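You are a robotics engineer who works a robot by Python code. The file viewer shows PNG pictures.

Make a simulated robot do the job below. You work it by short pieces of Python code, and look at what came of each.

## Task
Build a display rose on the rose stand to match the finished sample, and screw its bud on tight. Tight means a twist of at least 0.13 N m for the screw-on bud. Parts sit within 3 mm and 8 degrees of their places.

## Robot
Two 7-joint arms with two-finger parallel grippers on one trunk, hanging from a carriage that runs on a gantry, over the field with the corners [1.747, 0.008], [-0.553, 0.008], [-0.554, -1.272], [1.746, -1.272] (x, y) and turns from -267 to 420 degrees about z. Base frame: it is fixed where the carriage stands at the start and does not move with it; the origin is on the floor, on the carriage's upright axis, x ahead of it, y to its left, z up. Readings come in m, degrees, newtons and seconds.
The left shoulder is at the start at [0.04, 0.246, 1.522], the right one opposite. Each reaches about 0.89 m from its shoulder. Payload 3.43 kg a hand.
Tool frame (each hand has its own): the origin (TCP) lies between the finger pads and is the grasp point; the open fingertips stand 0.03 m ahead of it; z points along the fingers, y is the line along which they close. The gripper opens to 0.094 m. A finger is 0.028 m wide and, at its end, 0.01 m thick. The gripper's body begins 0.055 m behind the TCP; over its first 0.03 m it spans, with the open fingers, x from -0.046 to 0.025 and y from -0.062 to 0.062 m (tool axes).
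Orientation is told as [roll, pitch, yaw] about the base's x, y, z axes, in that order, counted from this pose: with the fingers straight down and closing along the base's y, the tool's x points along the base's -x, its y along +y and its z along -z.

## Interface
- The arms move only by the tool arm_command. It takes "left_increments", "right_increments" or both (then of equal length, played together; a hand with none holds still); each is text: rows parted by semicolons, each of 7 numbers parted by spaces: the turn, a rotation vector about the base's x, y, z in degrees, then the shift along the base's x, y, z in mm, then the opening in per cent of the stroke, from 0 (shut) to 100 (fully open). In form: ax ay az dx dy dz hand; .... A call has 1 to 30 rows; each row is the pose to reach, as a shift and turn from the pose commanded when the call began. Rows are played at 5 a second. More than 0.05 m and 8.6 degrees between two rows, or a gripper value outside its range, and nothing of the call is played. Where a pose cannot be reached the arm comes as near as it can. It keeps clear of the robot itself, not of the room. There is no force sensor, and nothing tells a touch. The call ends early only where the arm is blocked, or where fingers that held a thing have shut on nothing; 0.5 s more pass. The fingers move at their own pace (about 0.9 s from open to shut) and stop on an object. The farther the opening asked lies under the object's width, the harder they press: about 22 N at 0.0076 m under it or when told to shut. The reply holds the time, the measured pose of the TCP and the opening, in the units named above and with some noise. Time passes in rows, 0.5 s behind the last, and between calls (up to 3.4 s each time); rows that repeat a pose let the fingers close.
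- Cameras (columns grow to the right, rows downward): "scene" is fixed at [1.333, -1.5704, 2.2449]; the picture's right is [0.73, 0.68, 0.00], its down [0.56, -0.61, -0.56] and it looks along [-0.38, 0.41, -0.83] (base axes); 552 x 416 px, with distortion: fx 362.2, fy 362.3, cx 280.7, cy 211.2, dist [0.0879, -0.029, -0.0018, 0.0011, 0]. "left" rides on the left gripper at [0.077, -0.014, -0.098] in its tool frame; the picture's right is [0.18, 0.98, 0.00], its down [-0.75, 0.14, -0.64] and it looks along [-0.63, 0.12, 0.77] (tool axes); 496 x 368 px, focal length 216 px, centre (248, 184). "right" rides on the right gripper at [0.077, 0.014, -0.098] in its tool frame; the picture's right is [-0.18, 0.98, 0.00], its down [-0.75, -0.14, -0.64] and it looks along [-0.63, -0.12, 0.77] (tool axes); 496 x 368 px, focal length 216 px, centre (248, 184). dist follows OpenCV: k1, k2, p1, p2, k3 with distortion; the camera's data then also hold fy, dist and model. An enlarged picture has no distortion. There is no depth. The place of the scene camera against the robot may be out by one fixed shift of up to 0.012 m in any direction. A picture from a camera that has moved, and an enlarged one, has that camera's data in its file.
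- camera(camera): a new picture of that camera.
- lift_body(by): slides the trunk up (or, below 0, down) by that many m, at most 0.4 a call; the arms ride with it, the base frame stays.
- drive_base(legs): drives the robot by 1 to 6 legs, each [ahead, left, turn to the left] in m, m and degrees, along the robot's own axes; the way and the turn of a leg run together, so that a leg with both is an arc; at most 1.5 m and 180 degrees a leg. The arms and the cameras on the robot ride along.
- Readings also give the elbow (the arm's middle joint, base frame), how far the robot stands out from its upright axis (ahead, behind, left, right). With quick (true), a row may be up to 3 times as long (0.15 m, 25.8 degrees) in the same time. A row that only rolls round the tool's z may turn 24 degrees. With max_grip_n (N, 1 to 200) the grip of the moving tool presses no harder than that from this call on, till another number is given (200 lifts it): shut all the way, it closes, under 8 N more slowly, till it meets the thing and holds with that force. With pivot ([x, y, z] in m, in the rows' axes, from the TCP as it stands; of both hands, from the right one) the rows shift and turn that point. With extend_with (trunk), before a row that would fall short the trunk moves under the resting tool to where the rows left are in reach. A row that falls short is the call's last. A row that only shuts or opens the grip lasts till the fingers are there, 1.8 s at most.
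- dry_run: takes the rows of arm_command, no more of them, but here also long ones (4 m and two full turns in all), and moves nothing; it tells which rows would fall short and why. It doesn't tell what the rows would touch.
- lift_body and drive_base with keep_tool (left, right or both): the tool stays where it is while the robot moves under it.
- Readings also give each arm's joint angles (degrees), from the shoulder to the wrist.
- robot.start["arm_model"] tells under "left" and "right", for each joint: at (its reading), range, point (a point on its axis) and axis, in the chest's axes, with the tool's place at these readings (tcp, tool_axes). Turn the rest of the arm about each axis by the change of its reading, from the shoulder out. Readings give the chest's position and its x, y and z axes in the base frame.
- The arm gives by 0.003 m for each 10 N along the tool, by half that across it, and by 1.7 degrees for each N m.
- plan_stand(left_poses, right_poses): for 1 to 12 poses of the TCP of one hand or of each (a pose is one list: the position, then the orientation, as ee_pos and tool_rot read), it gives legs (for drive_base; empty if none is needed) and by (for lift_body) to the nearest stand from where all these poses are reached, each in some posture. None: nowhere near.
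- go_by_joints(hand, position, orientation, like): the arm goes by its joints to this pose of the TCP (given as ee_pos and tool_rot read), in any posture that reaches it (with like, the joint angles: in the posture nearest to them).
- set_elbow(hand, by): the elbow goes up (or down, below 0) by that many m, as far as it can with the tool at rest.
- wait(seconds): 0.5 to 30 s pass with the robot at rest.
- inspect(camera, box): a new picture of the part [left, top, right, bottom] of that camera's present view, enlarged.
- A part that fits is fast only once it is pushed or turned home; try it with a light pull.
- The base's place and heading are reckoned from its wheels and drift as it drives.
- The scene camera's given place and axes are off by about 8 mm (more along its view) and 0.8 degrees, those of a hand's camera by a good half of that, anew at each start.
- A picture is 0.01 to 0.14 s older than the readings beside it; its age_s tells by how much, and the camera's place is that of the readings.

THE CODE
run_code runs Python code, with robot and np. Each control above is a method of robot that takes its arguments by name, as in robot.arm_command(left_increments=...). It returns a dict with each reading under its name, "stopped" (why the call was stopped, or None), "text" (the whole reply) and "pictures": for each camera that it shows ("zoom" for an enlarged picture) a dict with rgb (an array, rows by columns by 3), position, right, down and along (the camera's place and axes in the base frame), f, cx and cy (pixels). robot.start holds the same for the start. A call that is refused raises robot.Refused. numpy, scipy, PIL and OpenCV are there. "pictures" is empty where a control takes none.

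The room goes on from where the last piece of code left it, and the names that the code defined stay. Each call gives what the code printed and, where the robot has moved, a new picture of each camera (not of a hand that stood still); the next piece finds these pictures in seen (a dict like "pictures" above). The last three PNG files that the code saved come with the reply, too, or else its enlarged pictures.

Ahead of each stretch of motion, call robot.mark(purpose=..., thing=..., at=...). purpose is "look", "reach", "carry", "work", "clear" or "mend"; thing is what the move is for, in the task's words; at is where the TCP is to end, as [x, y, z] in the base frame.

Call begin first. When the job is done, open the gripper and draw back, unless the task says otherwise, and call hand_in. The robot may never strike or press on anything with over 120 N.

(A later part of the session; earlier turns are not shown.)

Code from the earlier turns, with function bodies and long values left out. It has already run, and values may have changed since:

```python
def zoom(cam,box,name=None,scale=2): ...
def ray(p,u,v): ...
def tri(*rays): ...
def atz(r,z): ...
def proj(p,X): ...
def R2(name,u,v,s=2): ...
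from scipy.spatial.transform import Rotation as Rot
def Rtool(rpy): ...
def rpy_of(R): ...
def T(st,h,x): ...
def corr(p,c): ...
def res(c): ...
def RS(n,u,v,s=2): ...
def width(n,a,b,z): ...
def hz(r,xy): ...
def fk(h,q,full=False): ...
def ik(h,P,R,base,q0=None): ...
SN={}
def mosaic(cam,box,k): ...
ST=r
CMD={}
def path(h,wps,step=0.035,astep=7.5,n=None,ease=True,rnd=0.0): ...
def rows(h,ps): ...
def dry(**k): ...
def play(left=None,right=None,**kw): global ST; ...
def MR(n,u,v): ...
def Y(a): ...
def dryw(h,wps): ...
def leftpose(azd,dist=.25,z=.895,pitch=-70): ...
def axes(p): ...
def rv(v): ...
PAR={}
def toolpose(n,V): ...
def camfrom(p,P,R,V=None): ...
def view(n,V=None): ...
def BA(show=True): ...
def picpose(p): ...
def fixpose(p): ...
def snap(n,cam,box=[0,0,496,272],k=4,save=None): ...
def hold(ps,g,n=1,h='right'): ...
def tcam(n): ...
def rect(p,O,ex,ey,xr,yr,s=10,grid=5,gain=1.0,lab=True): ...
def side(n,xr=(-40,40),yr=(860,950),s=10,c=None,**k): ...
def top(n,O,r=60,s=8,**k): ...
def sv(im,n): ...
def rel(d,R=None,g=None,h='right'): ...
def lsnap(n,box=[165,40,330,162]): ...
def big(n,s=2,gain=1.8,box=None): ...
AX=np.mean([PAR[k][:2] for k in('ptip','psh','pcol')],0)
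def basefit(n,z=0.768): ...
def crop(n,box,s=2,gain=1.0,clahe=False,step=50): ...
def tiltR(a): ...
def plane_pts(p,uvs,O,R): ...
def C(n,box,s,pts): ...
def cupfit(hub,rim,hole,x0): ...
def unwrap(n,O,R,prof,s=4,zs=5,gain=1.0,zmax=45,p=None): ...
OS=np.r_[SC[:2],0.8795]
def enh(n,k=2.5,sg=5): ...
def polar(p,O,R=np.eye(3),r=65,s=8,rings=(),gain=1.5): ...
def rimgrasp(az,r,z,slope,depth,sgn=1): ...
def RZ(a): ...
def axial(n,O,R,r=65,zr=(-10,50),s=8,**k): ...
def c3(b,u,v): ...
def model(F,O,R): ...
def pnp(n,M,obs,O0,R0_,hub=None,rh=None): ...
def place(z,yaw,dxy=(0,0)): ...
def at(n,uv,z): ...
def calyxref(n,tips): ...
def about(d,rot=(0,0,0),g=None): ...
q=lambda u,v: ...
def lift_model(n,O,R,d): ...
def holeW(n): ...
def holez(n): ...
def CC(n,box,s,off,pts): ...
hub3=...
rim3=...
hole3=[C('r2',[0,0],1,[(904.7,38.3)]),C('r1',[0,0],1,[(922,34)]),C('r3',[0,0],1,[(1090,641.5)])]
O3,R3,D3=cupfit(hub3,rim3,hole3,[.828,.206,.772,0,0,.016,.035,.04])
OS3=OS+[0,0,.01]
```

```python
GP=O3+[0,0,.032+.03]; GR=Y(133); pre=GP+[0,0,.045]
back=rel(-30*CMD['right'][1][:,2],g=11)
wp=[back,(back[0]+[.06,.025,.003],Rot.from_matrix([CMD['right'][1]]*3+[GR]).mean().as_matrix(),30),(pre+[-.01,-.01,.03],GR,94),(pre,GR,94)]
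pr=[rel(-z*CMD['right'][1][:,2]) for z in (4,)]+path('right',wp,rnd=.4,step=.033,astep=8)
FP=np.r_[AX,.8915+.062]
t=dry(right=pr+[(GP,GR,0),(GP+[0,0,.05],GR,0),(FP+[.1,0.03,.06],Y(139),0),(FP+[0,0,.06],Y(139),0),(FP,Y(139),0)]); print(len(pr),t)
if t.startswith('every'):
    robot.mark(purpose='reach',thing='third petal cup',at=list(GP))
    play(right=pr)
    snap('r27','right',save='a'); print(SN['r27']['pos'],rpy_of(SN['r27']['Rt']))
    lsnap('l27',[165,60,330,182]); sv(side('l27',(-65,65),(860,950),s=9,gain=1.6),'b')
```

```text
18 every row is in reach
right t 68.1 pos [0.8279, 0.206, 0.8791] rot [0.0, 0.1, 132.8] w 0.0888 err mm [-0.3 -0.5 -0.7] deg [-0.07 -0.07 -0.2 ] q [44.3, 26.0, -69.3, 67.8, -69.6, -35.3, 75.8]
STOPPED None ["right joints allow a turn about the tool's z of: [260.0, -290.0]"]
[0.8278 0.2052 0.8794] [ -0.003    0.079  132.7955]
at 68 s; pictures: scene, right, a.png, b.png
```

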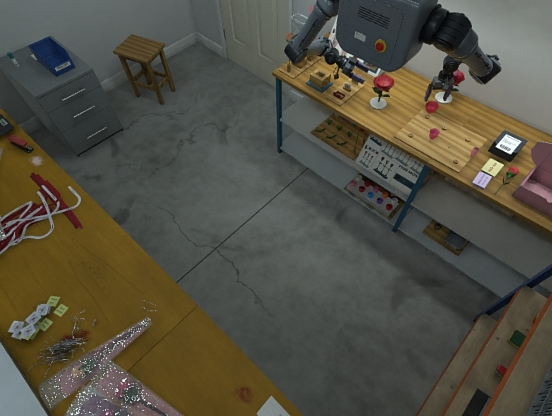

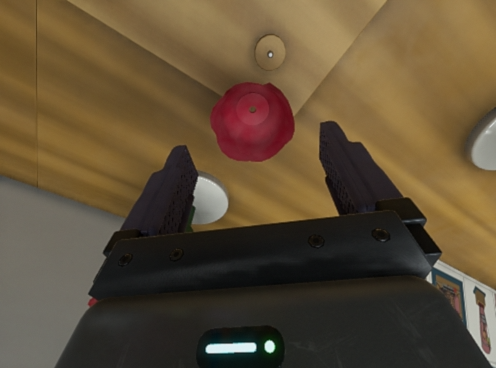

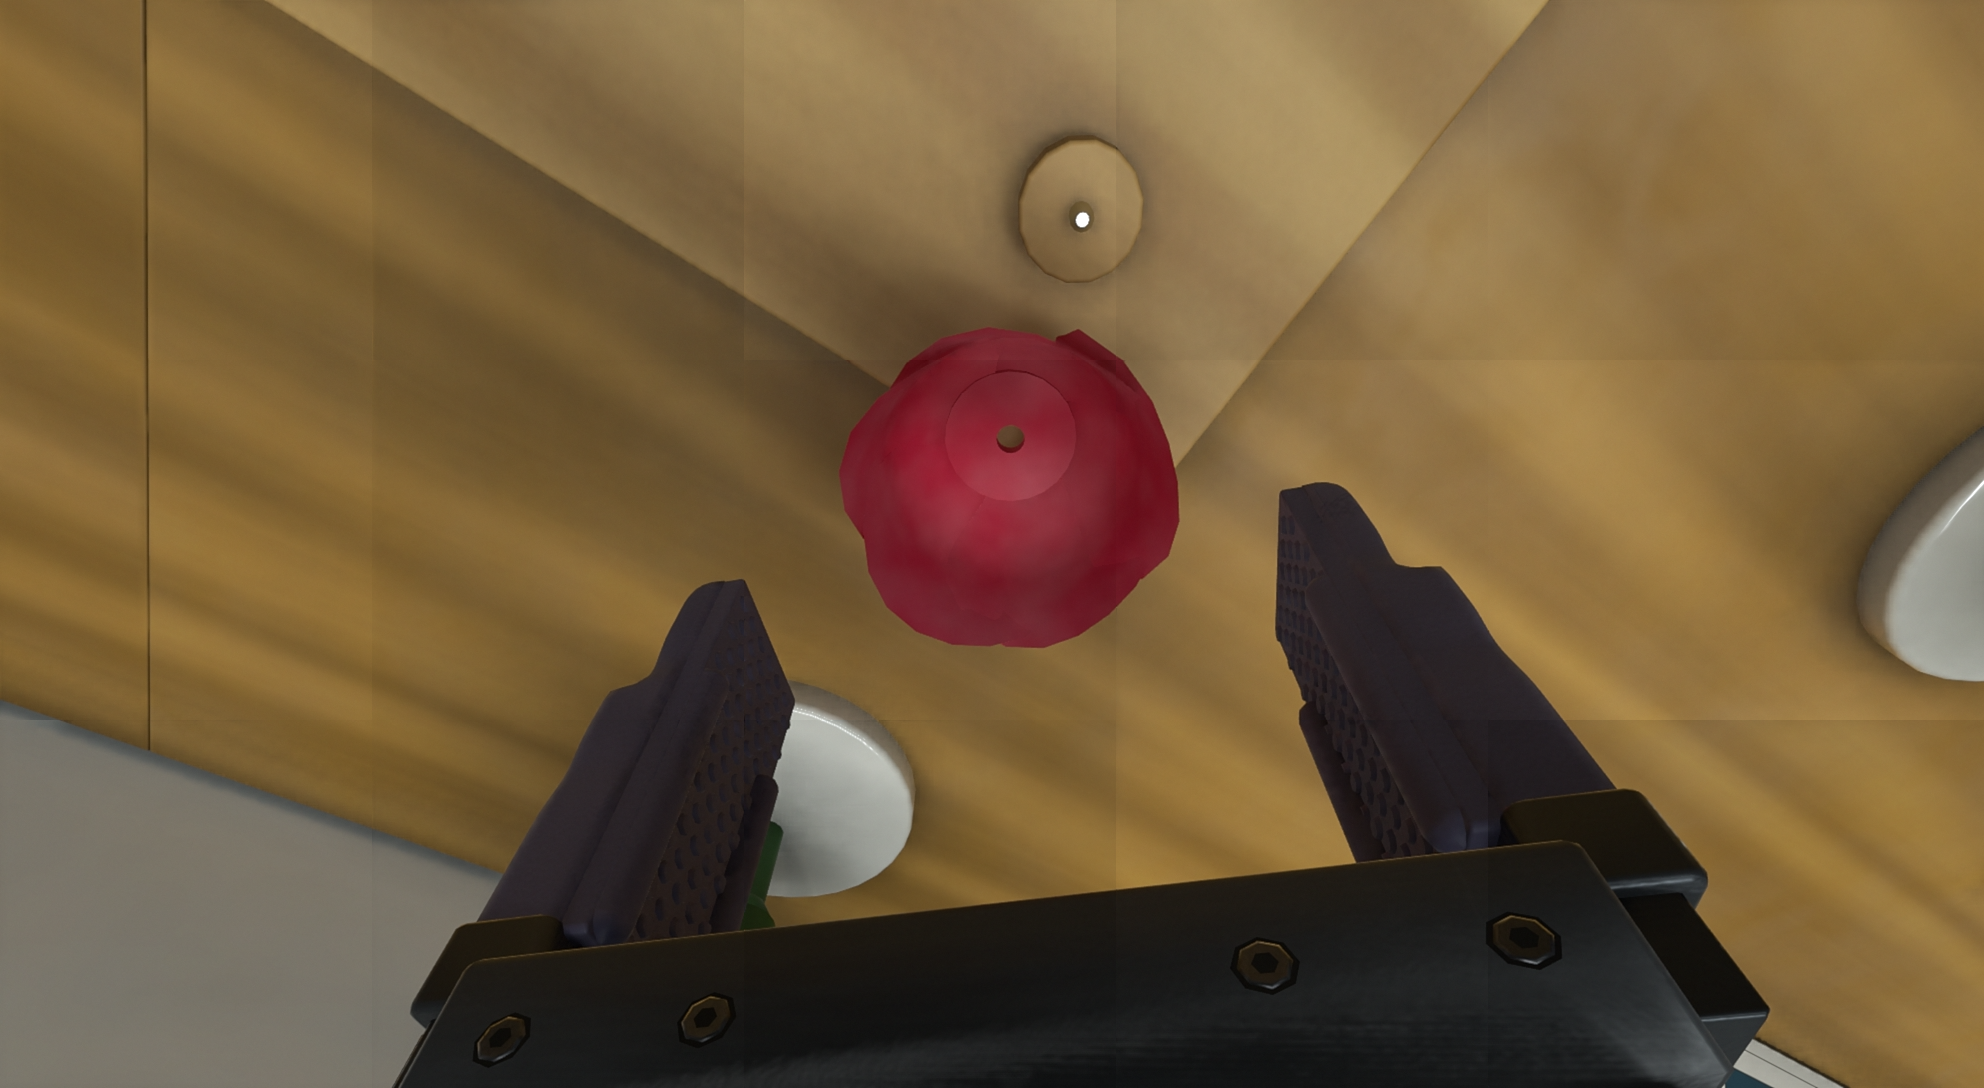

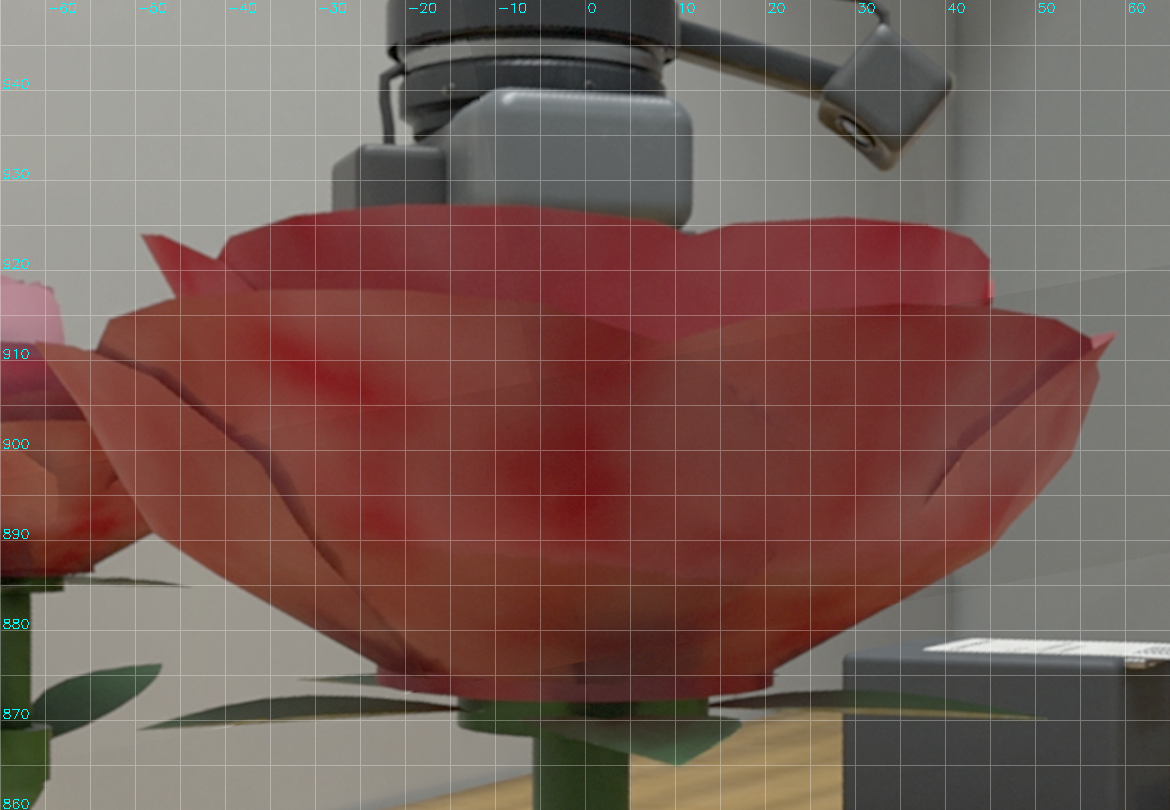

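```python
hw=atz(ray(view('r27'),1010.5,438),O3[2]); pw=atz(ray(view('r27'),1082.5,219.5),PAR['ppinB'][2]); print((hw-O3)*1000,(pw-PAR['ppinB'])*1000)
M3=lift_model('r27',hw,np.eye(3),{'hole':((1010.5,438),0)})
sv(polar(enh('r27',1),hw+[0,0,.040],r=44,rings=[36],s=9,gain=1.8),'b')
if np.linalg.norm((hw-O3)-(pw-PAR['ppinB']))<.0012:
    pr=path('right',[(GP,GR,86)],step=.02)
    play(right=hold(pr,50),max_grip_n=7)
    snap('r28','right',[130,50,378,234],save='a'); print(SN['r28']['pos'],rpy_of(SN['r28']['Rt']))
```

```text
[ 0.0726 -1.3398  0.    ] [-0.1234 -0.5984  0.    ]
right t 70.8 pos [0.8274, 0.206, 0.835] rot [0.0, 0.2, 132.8] w 0.0683 err mm [-0.8 -0.5  0.2] deg [-0.15 -0.14 -0.2 ] q [42.8, 22.6, -71.5, 58.6, -61.7, -33.5, 68.2]
STOPPED None ["right joints allow a turn about the tool's z of: [240.0, -280.0]"]
[0.8286 0.2064 0.8353] [ -0.0055   0.184  132.7588]
at 71 s; pictures: scene, right, b.png, a.png
```

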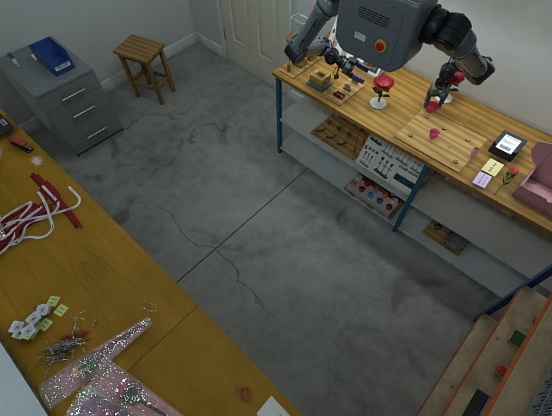

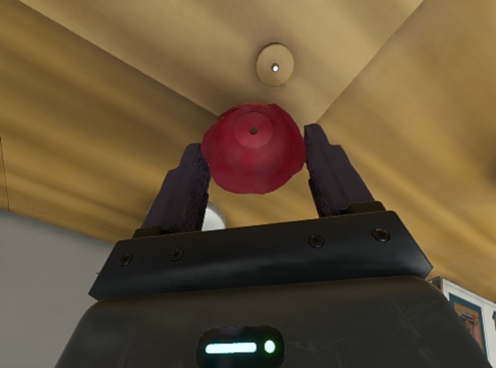

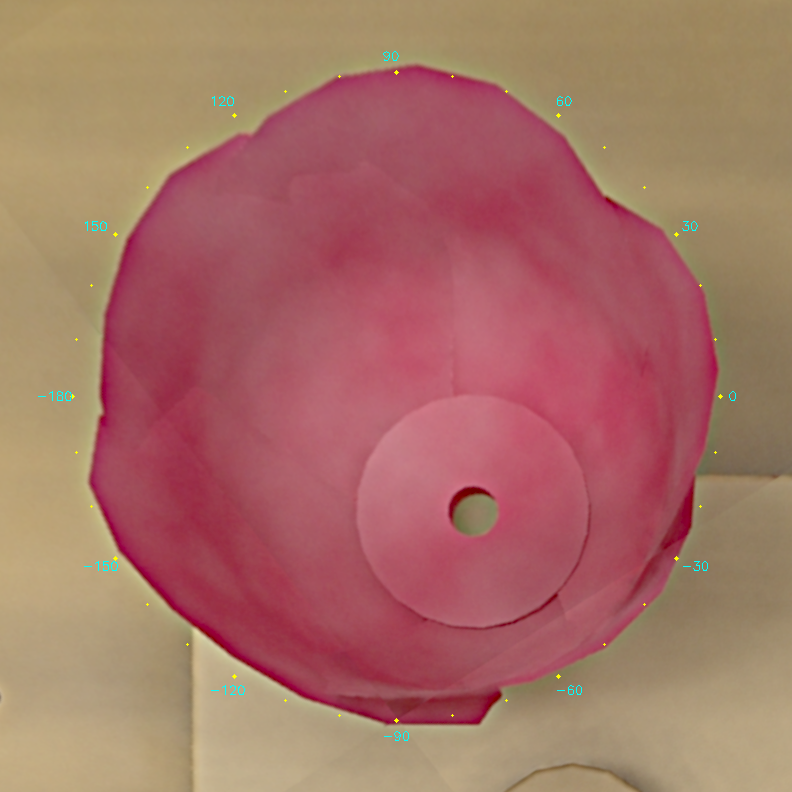

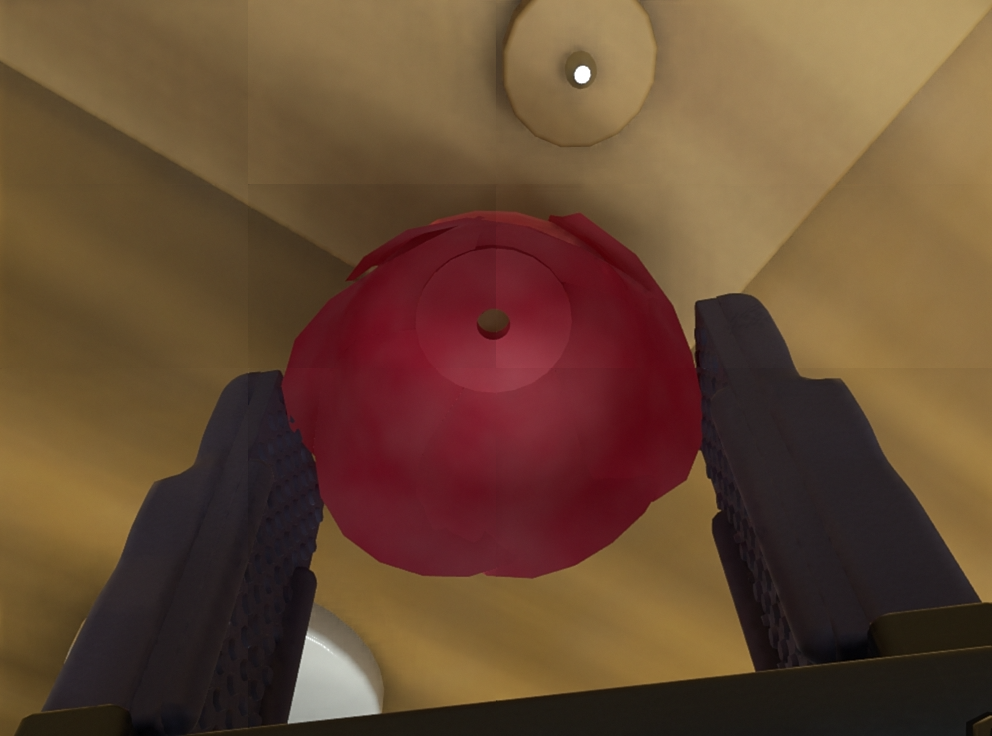

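```python
P_,R_=toolpose('r28',PAR)
M3=lift_model('r27',hw,np.eye(3),{'hole':((1010.5,438),0),'a':((840,478),40.5),'b':((865,540),37),'c':((885,606),41),'d':((1002,645),38.5),'e':((1044,647),40.5),'f':((1169,556),40.5),'g':((1079,330),33),'h':((848,432),41)})
oh,Rh=pnp('r28',M3,{'hole':(493.5,324),'a':(282,390),'b':(315,458),'c':(340,534),'d':(484,573.5),'e':(532,578),'f':(688,479),'g':(580,213),'h':(294,341)},R_.T@(O3-P_),R_.T)
o_,d_=ray(tcam('r28'),493.5,324); oh=o_+d_*((oh-o_)@d_); print(oh)
FP,FR=place(0.936,6,(.0001,-.0003)); print(FP,rpy_of(FR))
wp=[rel((0,0,55)),(FP+[0.12,0.06,.008],FR,50),(FP+[0,0,.012],FR,50),(FP,FR,50)]
pr=[rel((0,0,3))]+path('right',wp,rnd=.6,step=.03); t=dry(right=pr+[(FP-[0,0,.045],FR,50)]); print(len(pr),t)
```

```text
res [-0.4 -0.3  0.7  0.5  1.2 -0.2  1.3 -0.2 -0.9  1.   1.7  0.4 -0.5  0.1
 -0.   1.1 -3.  -3. ] d [ 0.1132 -0.2603 -0.2403] [ 0.0913 -0.8753  0.0101]
[-0.0005 -0.      0.0623]
[0.5696 0.0739 0.9983] [  0.0859   1.0593 138.7695]
16 every row is in reach
at 71 s; pictures: scene
```

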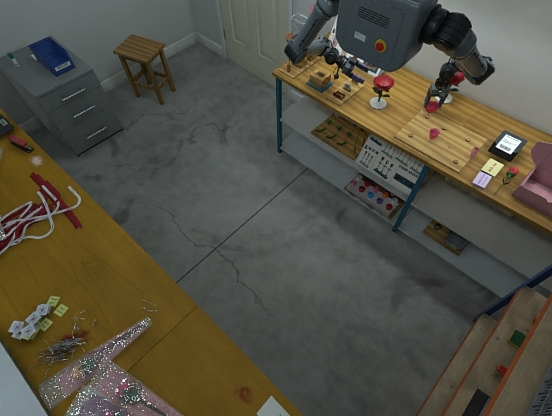

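```python
robot.mark(purpose='carry',thing='third petal cup onto the spindle',at=list(FP-[0,0,.045]))
play(right=pr)
snap('r29','right',[130,20,378,204],save='a'); print(holeW('r29'))
lsnap('l29',[165,60,330,182]); sv(side('l29',(-55,55),(860,985),s=9,gain=1.6),'b')
```

```text
right t 74.4 pos [0.5678, 0.0748, 0.9981] rot [0.1, 1.0, 138.7] w 0.0683 err mm [-1.8  0.9 -0.2] deg [ 0.03  0.05 -0.07] q [75.7, -6.0, -109.3, 85.7, -71.9, -12.1, 134.4]
STOPPED None ["right joints allow a turn about the tool's z of: [40.0, -330.0]"]
[ -1.0733  -0.0285 937.0984]
at 74 s; pictures: scene, right, a.png, b.png
```

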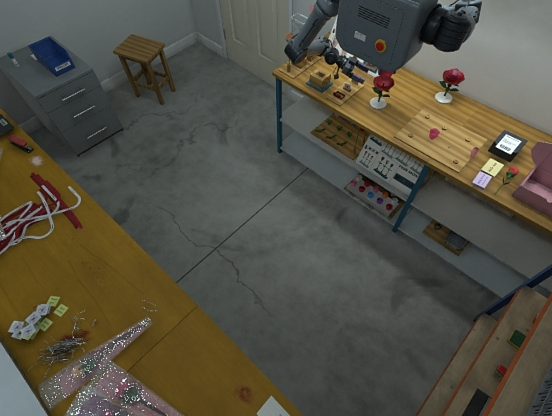

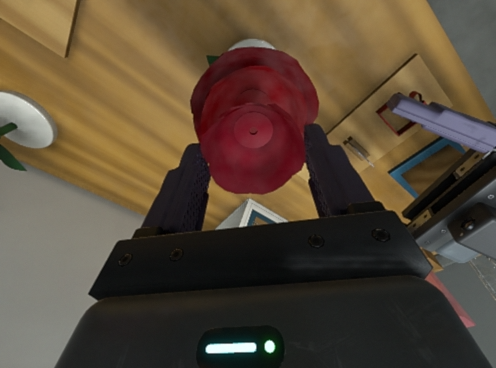

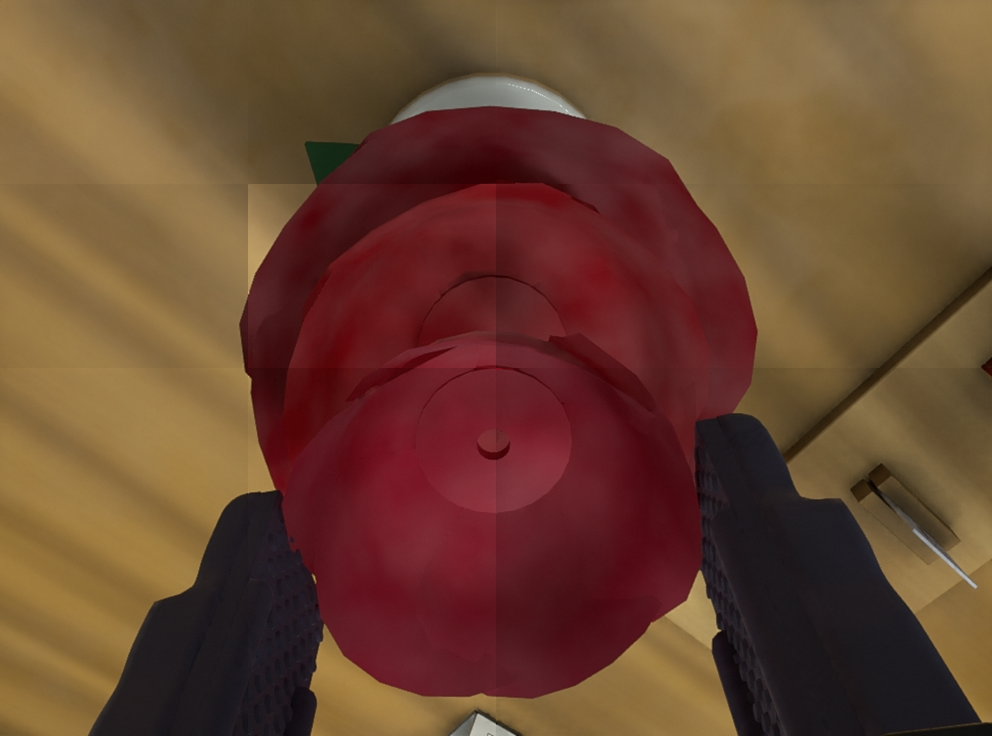

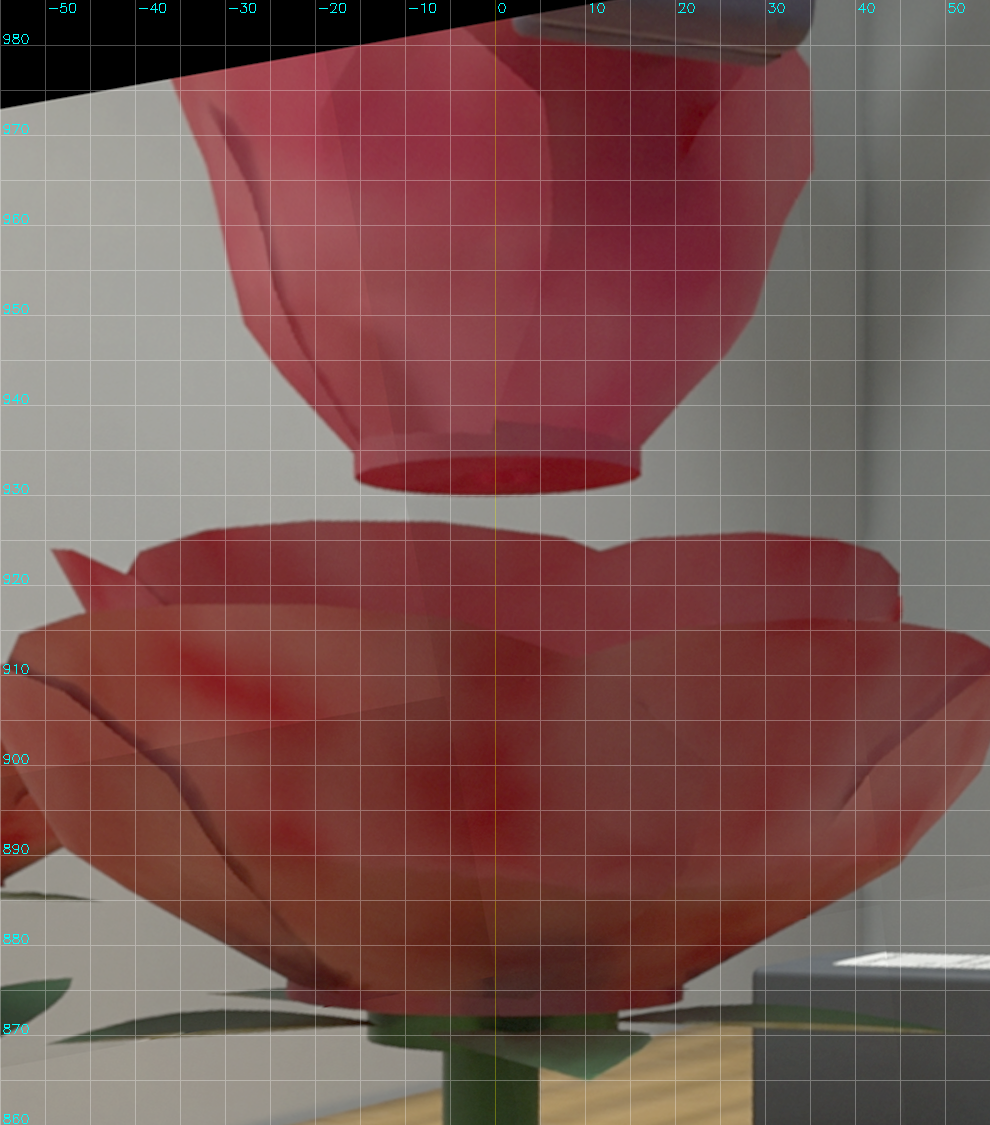

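```python
h=holeW('r29')
sv(np.hstack([top('r29',[*AX,h[2]/1000],24,13,gain=2),top('r29',[*AX,h[2]/1000-(937.1-884.3)/1000],24,13,gain=2.2),top('r26',[*AX,.8836],24,13,gain=1.5)]),'a')
print(at('r26',(445.5,376),.905))
```

```text
[-0.9144 -0.1857]
at 74 s; pictures: a.png
```

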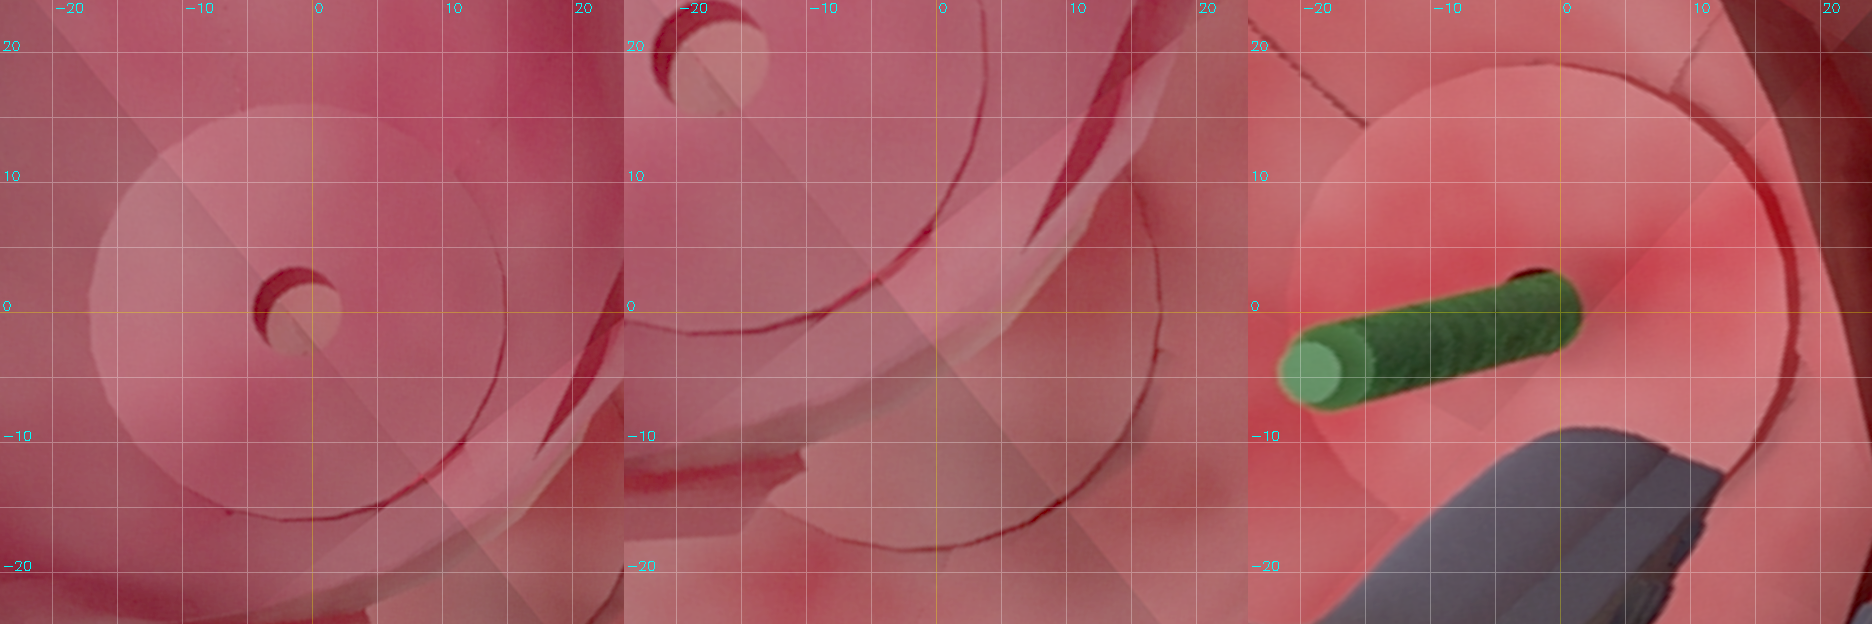

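```python
play(right=[about((-.3,.55,z)) for z in (-6,-15,-22,-26,-27.6)])
h=holez('r30'); sv(np.hstack([top('r30',[*AX,h[2]/1000],8,35,gain=2,grid=1),top('r30',[*AX,h[2]/1000],28,10,gain=2)]),'a')
```

```text
right t 75.7 pos [0.5694, 0.0731, 0.9704] rot [0.1, 1.0, 138.7] w 0.0683 err mm [ 0.1 -1.4 -0.3] deg [ 0.03  0.05 -0.07] q [72.9, -6.7, -111.4, 82.1, -69.2, -13.5, 131.7]
STOPPED None ["right joints allow a turn about the tool's z of: [50.0, -320.0]"]
hole [ -0.3152  -1.596  907.9052]
at 76 s; pictures: scene, right, a.png
```

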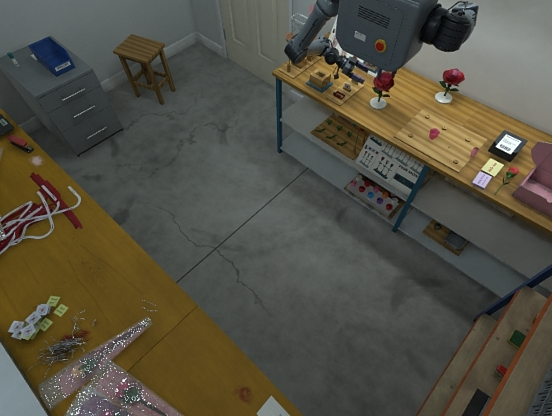

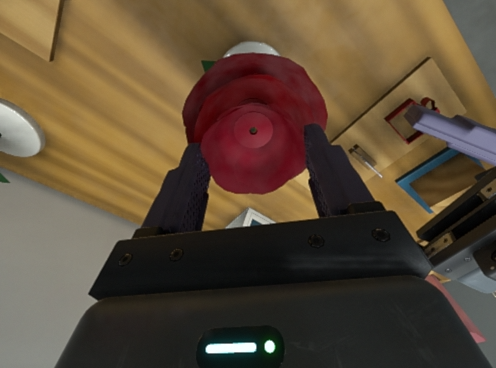

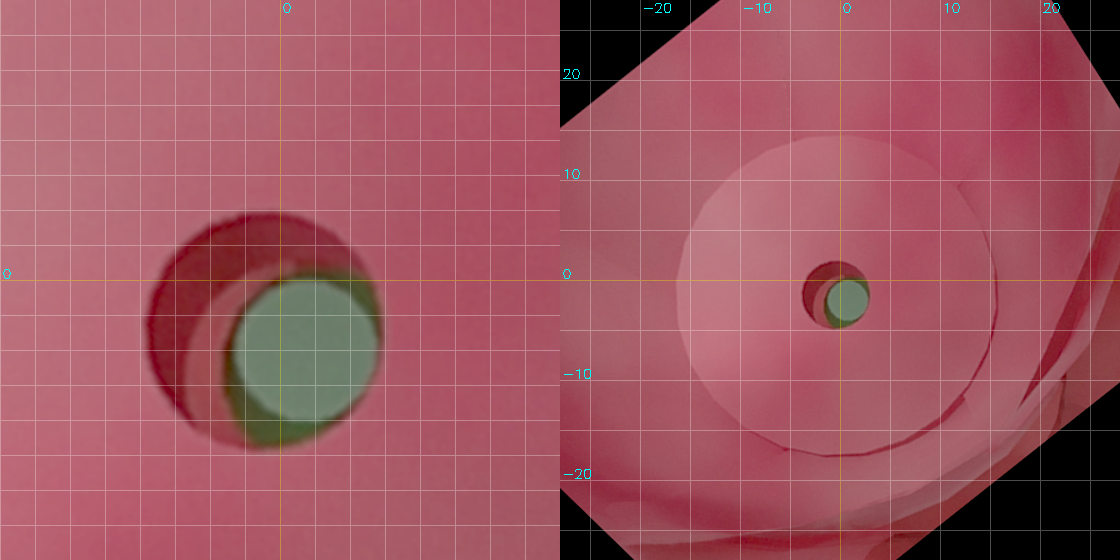

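```python
play(right=[about((.5,.1,z)) for z in (-1,-4,-9,-13.5,-16)])
robot.mark(purpose='clear',thing='third petal cup',at=list(rel((0,0,30))[0]))
h=holez('r31'); im1=top('r31',[*AX,h[2]/1000],28,10,gain=2)
sv(im1,'a')
lsnap('l31',[165,60,330,182]); sv(side('l31',(-65,65),(860,950),s=9,gain=1.6),'b')
sv(np.hstack([crop('r3',[490,40,740,320],3,clahe=True),crop('r4',[125,90,545,510],2,clahe=True)]),'c')
```

```text
right t 77.0 pos [0.5697, 0.073, 0.9544] rot [0.1, 1.0, 138.7] w 0.0683 err mm [-0.1 -1.6 -0.3] deg [ 0.03  0.05 -0.07] q [71.4, -7.1, -112.6, 79.8, -67.7, -14.0, 130.0]
STOPPED None ["right joints allow a turn about the tool's z of: [50.0, -320.0]"]
hole [  0.1979   0.3904 892.1304]
at 77 s; pictures: scene, right, a.png, b.png, c.png
```

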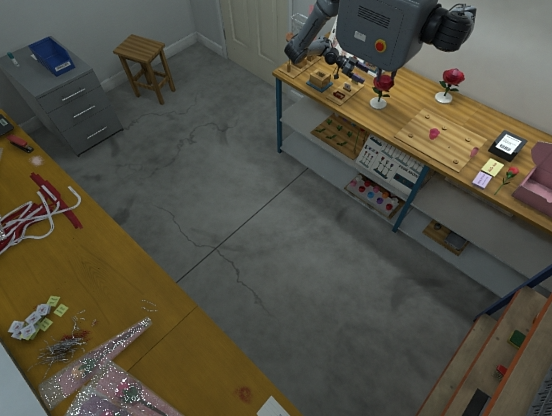

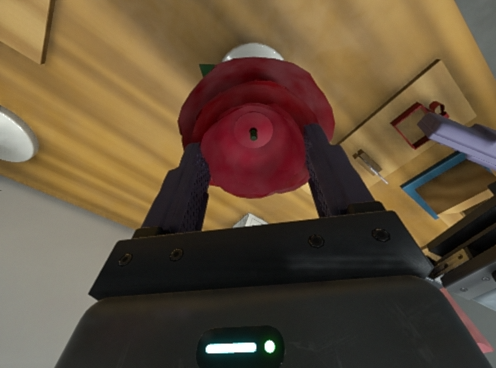

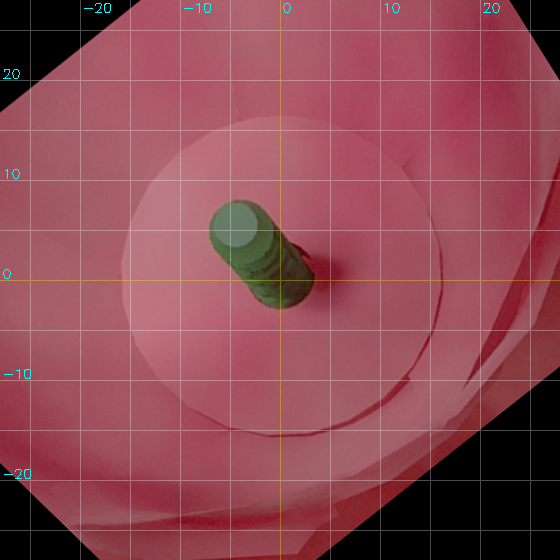

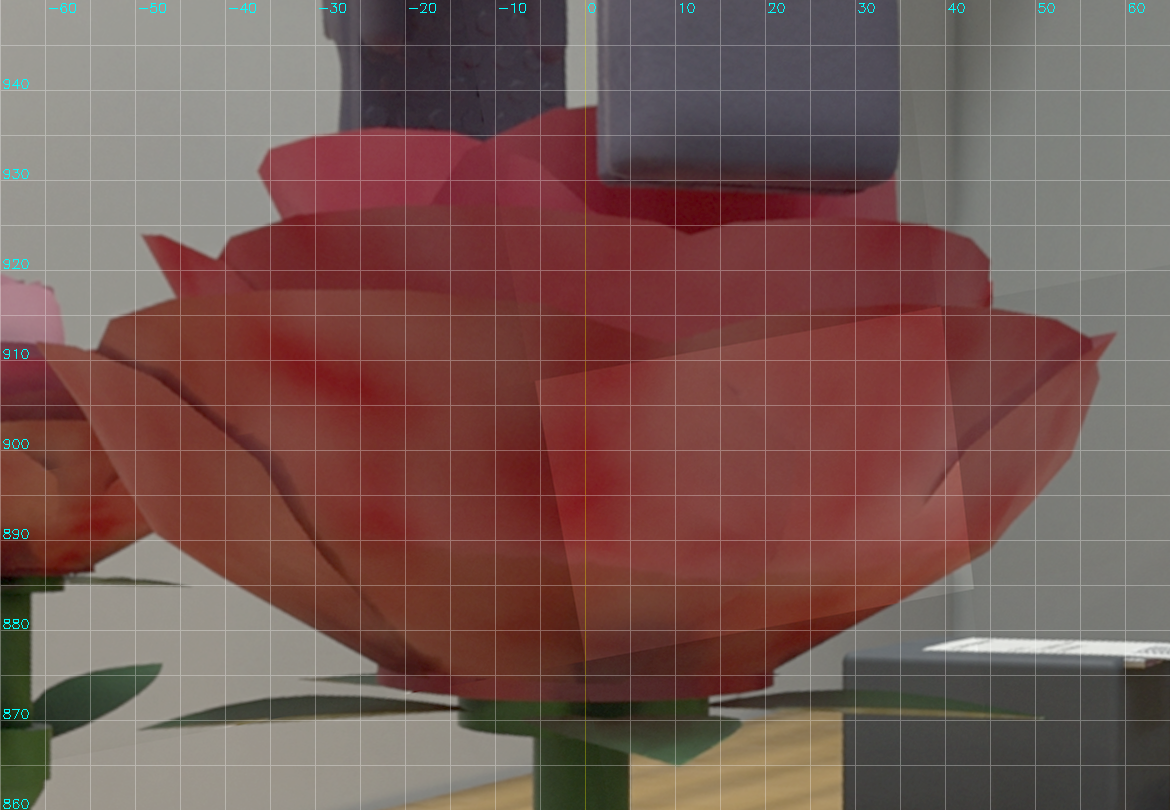

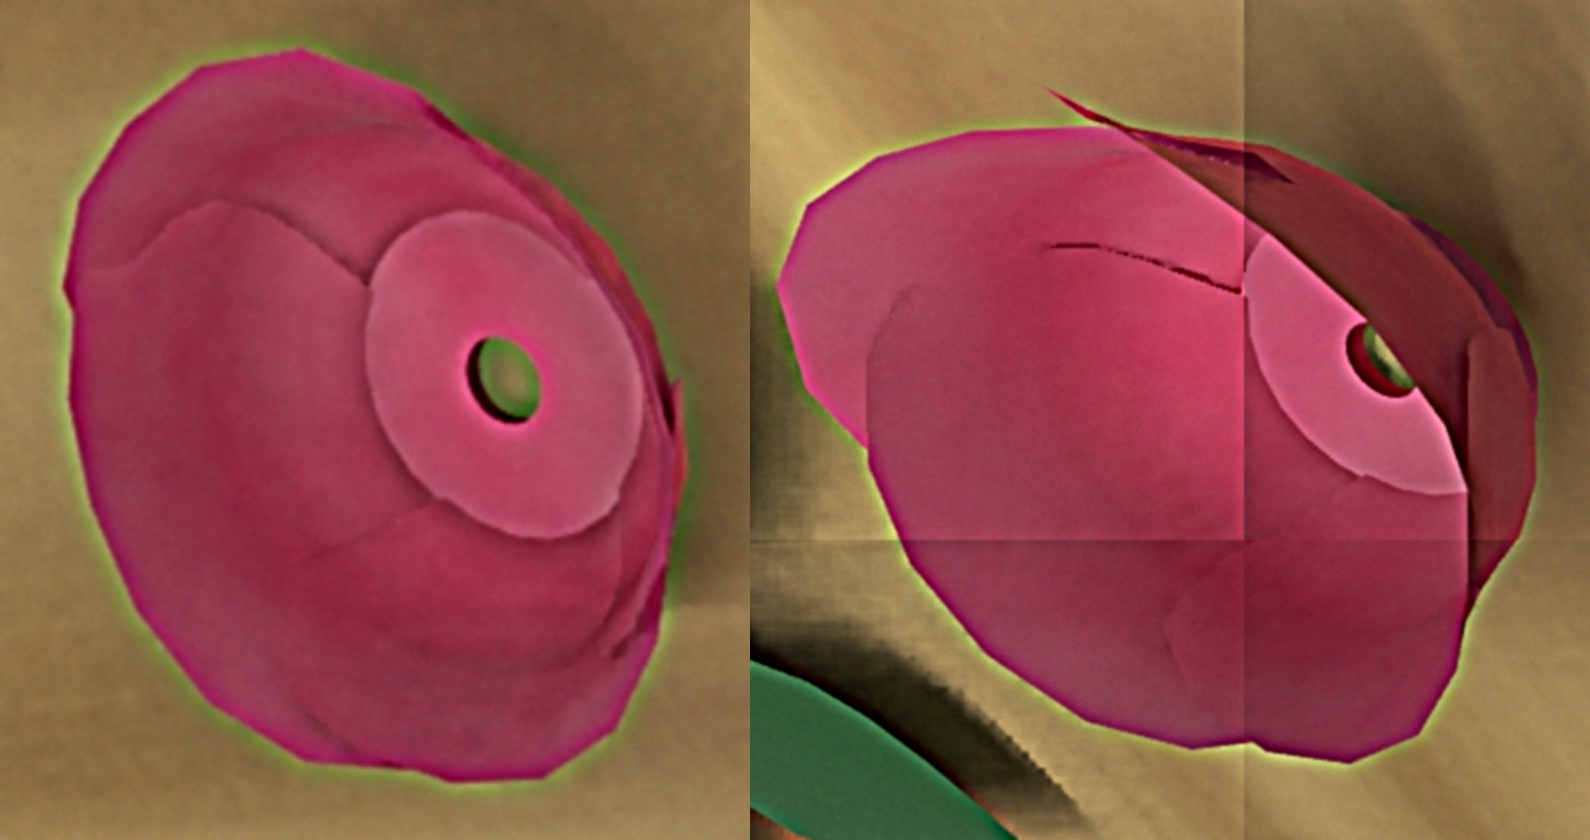

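```python
hub4=[CC('r3',[490,40],3,(0,0),[(367,330),(380,265),(420,220),(470,210),(530,235),(642,420),(600,520),(545,538),(480,520),(400,450)]),CC('r4',[125,90],2,(750,0),[(1247,270),(1255,340),(1290,415),(1345,465),(1430,494)])]
rim4=[CC('r3',[490,40],3,(0,0),[(303,48),(200,68),(125,130),(80,200),(65,287),(70,400),(90,505),(140,610),(210,700),(305,760),(450,782),(545,778),(615,730),(655,635),(420,92)]),
CC('r4',[125,90],2,(750,0),[(778,287),(807,207),(878,157),(975,131),(805,385),(910,560),(988,655),(1088,720),(1190,748),(1350,762),(1418,735),(1456,670),(1300,262),(1440,415)]),
C('Ssa',[0,0],1,[(732,465),(755,445),(810,433),(855,440),(905,483),(912,510),(890,548),(820,563),(770,540)])]
hole4=[CC('r3',[490,40],3,(0,0),[(504,379)])]
O4,R4,D4=cupfit(hub4,rim4,hole4,[.945,.033,.773,0,0,.013,.025,.041])
OS4=OS+[-.0008,0,.015]
sv(np.vstack([np.hstack([polar(enh(n),O4+[0,0,D4[2]],r=34,rings=[27],s=9) for n in('r3','r4','Ssa')]),np.hstack([polar(enh(n),OS4+[0,0,D4[2]],r=34,rings=[27],s=9) for n in('samp1','samp2','Sss')])]),'b')
```

```text
O [0.9451 0.0339 0.7737] tilt 1.0 toward 152.5 rhub,rrim,h [12.737  25.5245 39.7748] rms 0.6
at 77 s; pictures: b.png
```

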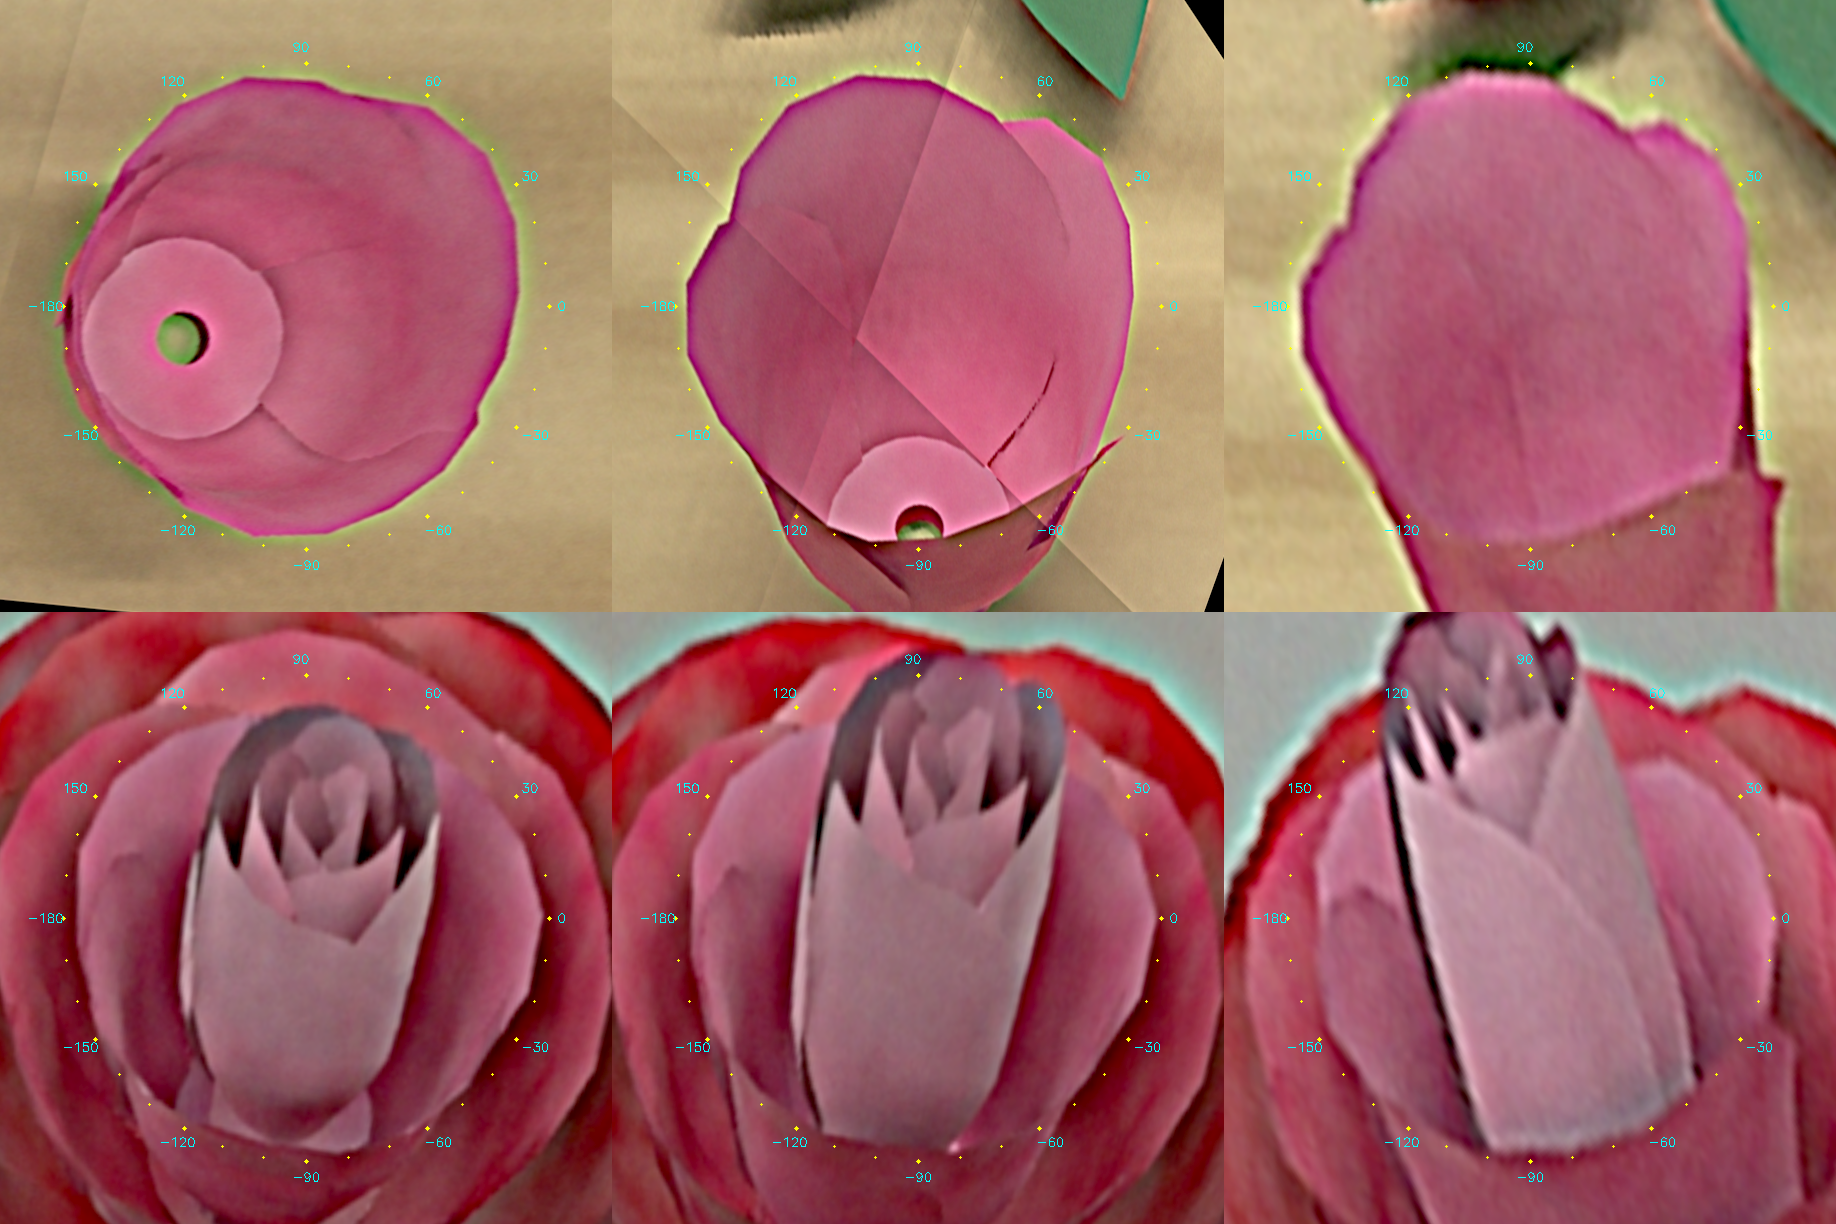

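```python
O4=np.array([.9452,.0338,.7728]); GP=O4+[0,0,.033+.03]; GR=Y(197); pre=GP+[0,0,.045]
wp=[rel((0,0,25),g=86),((.68,.06,.985),Y(155),80),(pre+[-.01,0,.025],GR,74),(pre,GR,74)]
pr=path('right',wp,rnd=.5,step=.036)
FP=np.r_[AX,.896+.063]
t=dry(right=pr+[(GP,GR,0),(GP+[0,0,.05],GR,0),(FP+[.1,0,.06],Y(215),0),(FP+[0,0,.06],Y(215),0),(FP,Y(215),0)]); print(len(pr),t)
if t.startswith('every'):
    play(right=[rel((0,0,0),g=86)])
    if ST['right_width']>.076:
        robot.mark(purpose='reach',thing='smallest petal cup',at=list(GP))
        play(right=path('right',wp,rnd=.5,step=.036))
        snap('r32','right',[170,50,335,172],6,save='a'); print(SN['r32']['pos'],rpy_of(SN['r32']['Rt']),ST['right_elbow'])
        snap('r32w','right'); SN['r32w']['as']='r32'
        lsnap('l32',[165,60,330,182]); sv(side('l32',(-65,65),(860,950),s=9,gain=1.6),'b')
        lsnap('l32b',[130,10,212,71]); sv(axial('l32b',O4,np.eye(3),35,(-10,55),12,gain=1.5),'c')
```

```text
13 every row is in reach
right t 77.8 pos [0.5696, 0.0729, 0.9544] rot [0.1, 1.0, 138.7] w 0.0808 err mm [-0.2 -1.7 -0.3] deg [ 0.03  0.05 -0.07] q [71.3, -7.1, -112.5, 79.8, -67.7, -14.0, 130.0]
STOPPED None ["right joints allow a turn about the tool's z of: [50.0, -320.0]"]
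right t 81.1 pos [0.9446, 0.0332, 0.8809] rot [0.0, 0.1, -163.1] w 0.0685 err mm [-0.6 -0.6  0.1] deg [ 0.03 -0.1  -0.1 ] q [65.1, 53.0, -122.0, 106.3, -41.8, -27.3, 29.6]
STOPPED None ["right joints allow a turn about the tool's z of: [150.0, -210.0]"]
[0.945  0.0334 0.8818] [  -0.0473    0.1147 -163.1135] [1.1524, -0.0232, 1.3424]
l32b right side azimuth -84.0 elev 11.0
at 81 s; pictures: scene, right, a.png, b.png, c.png
```

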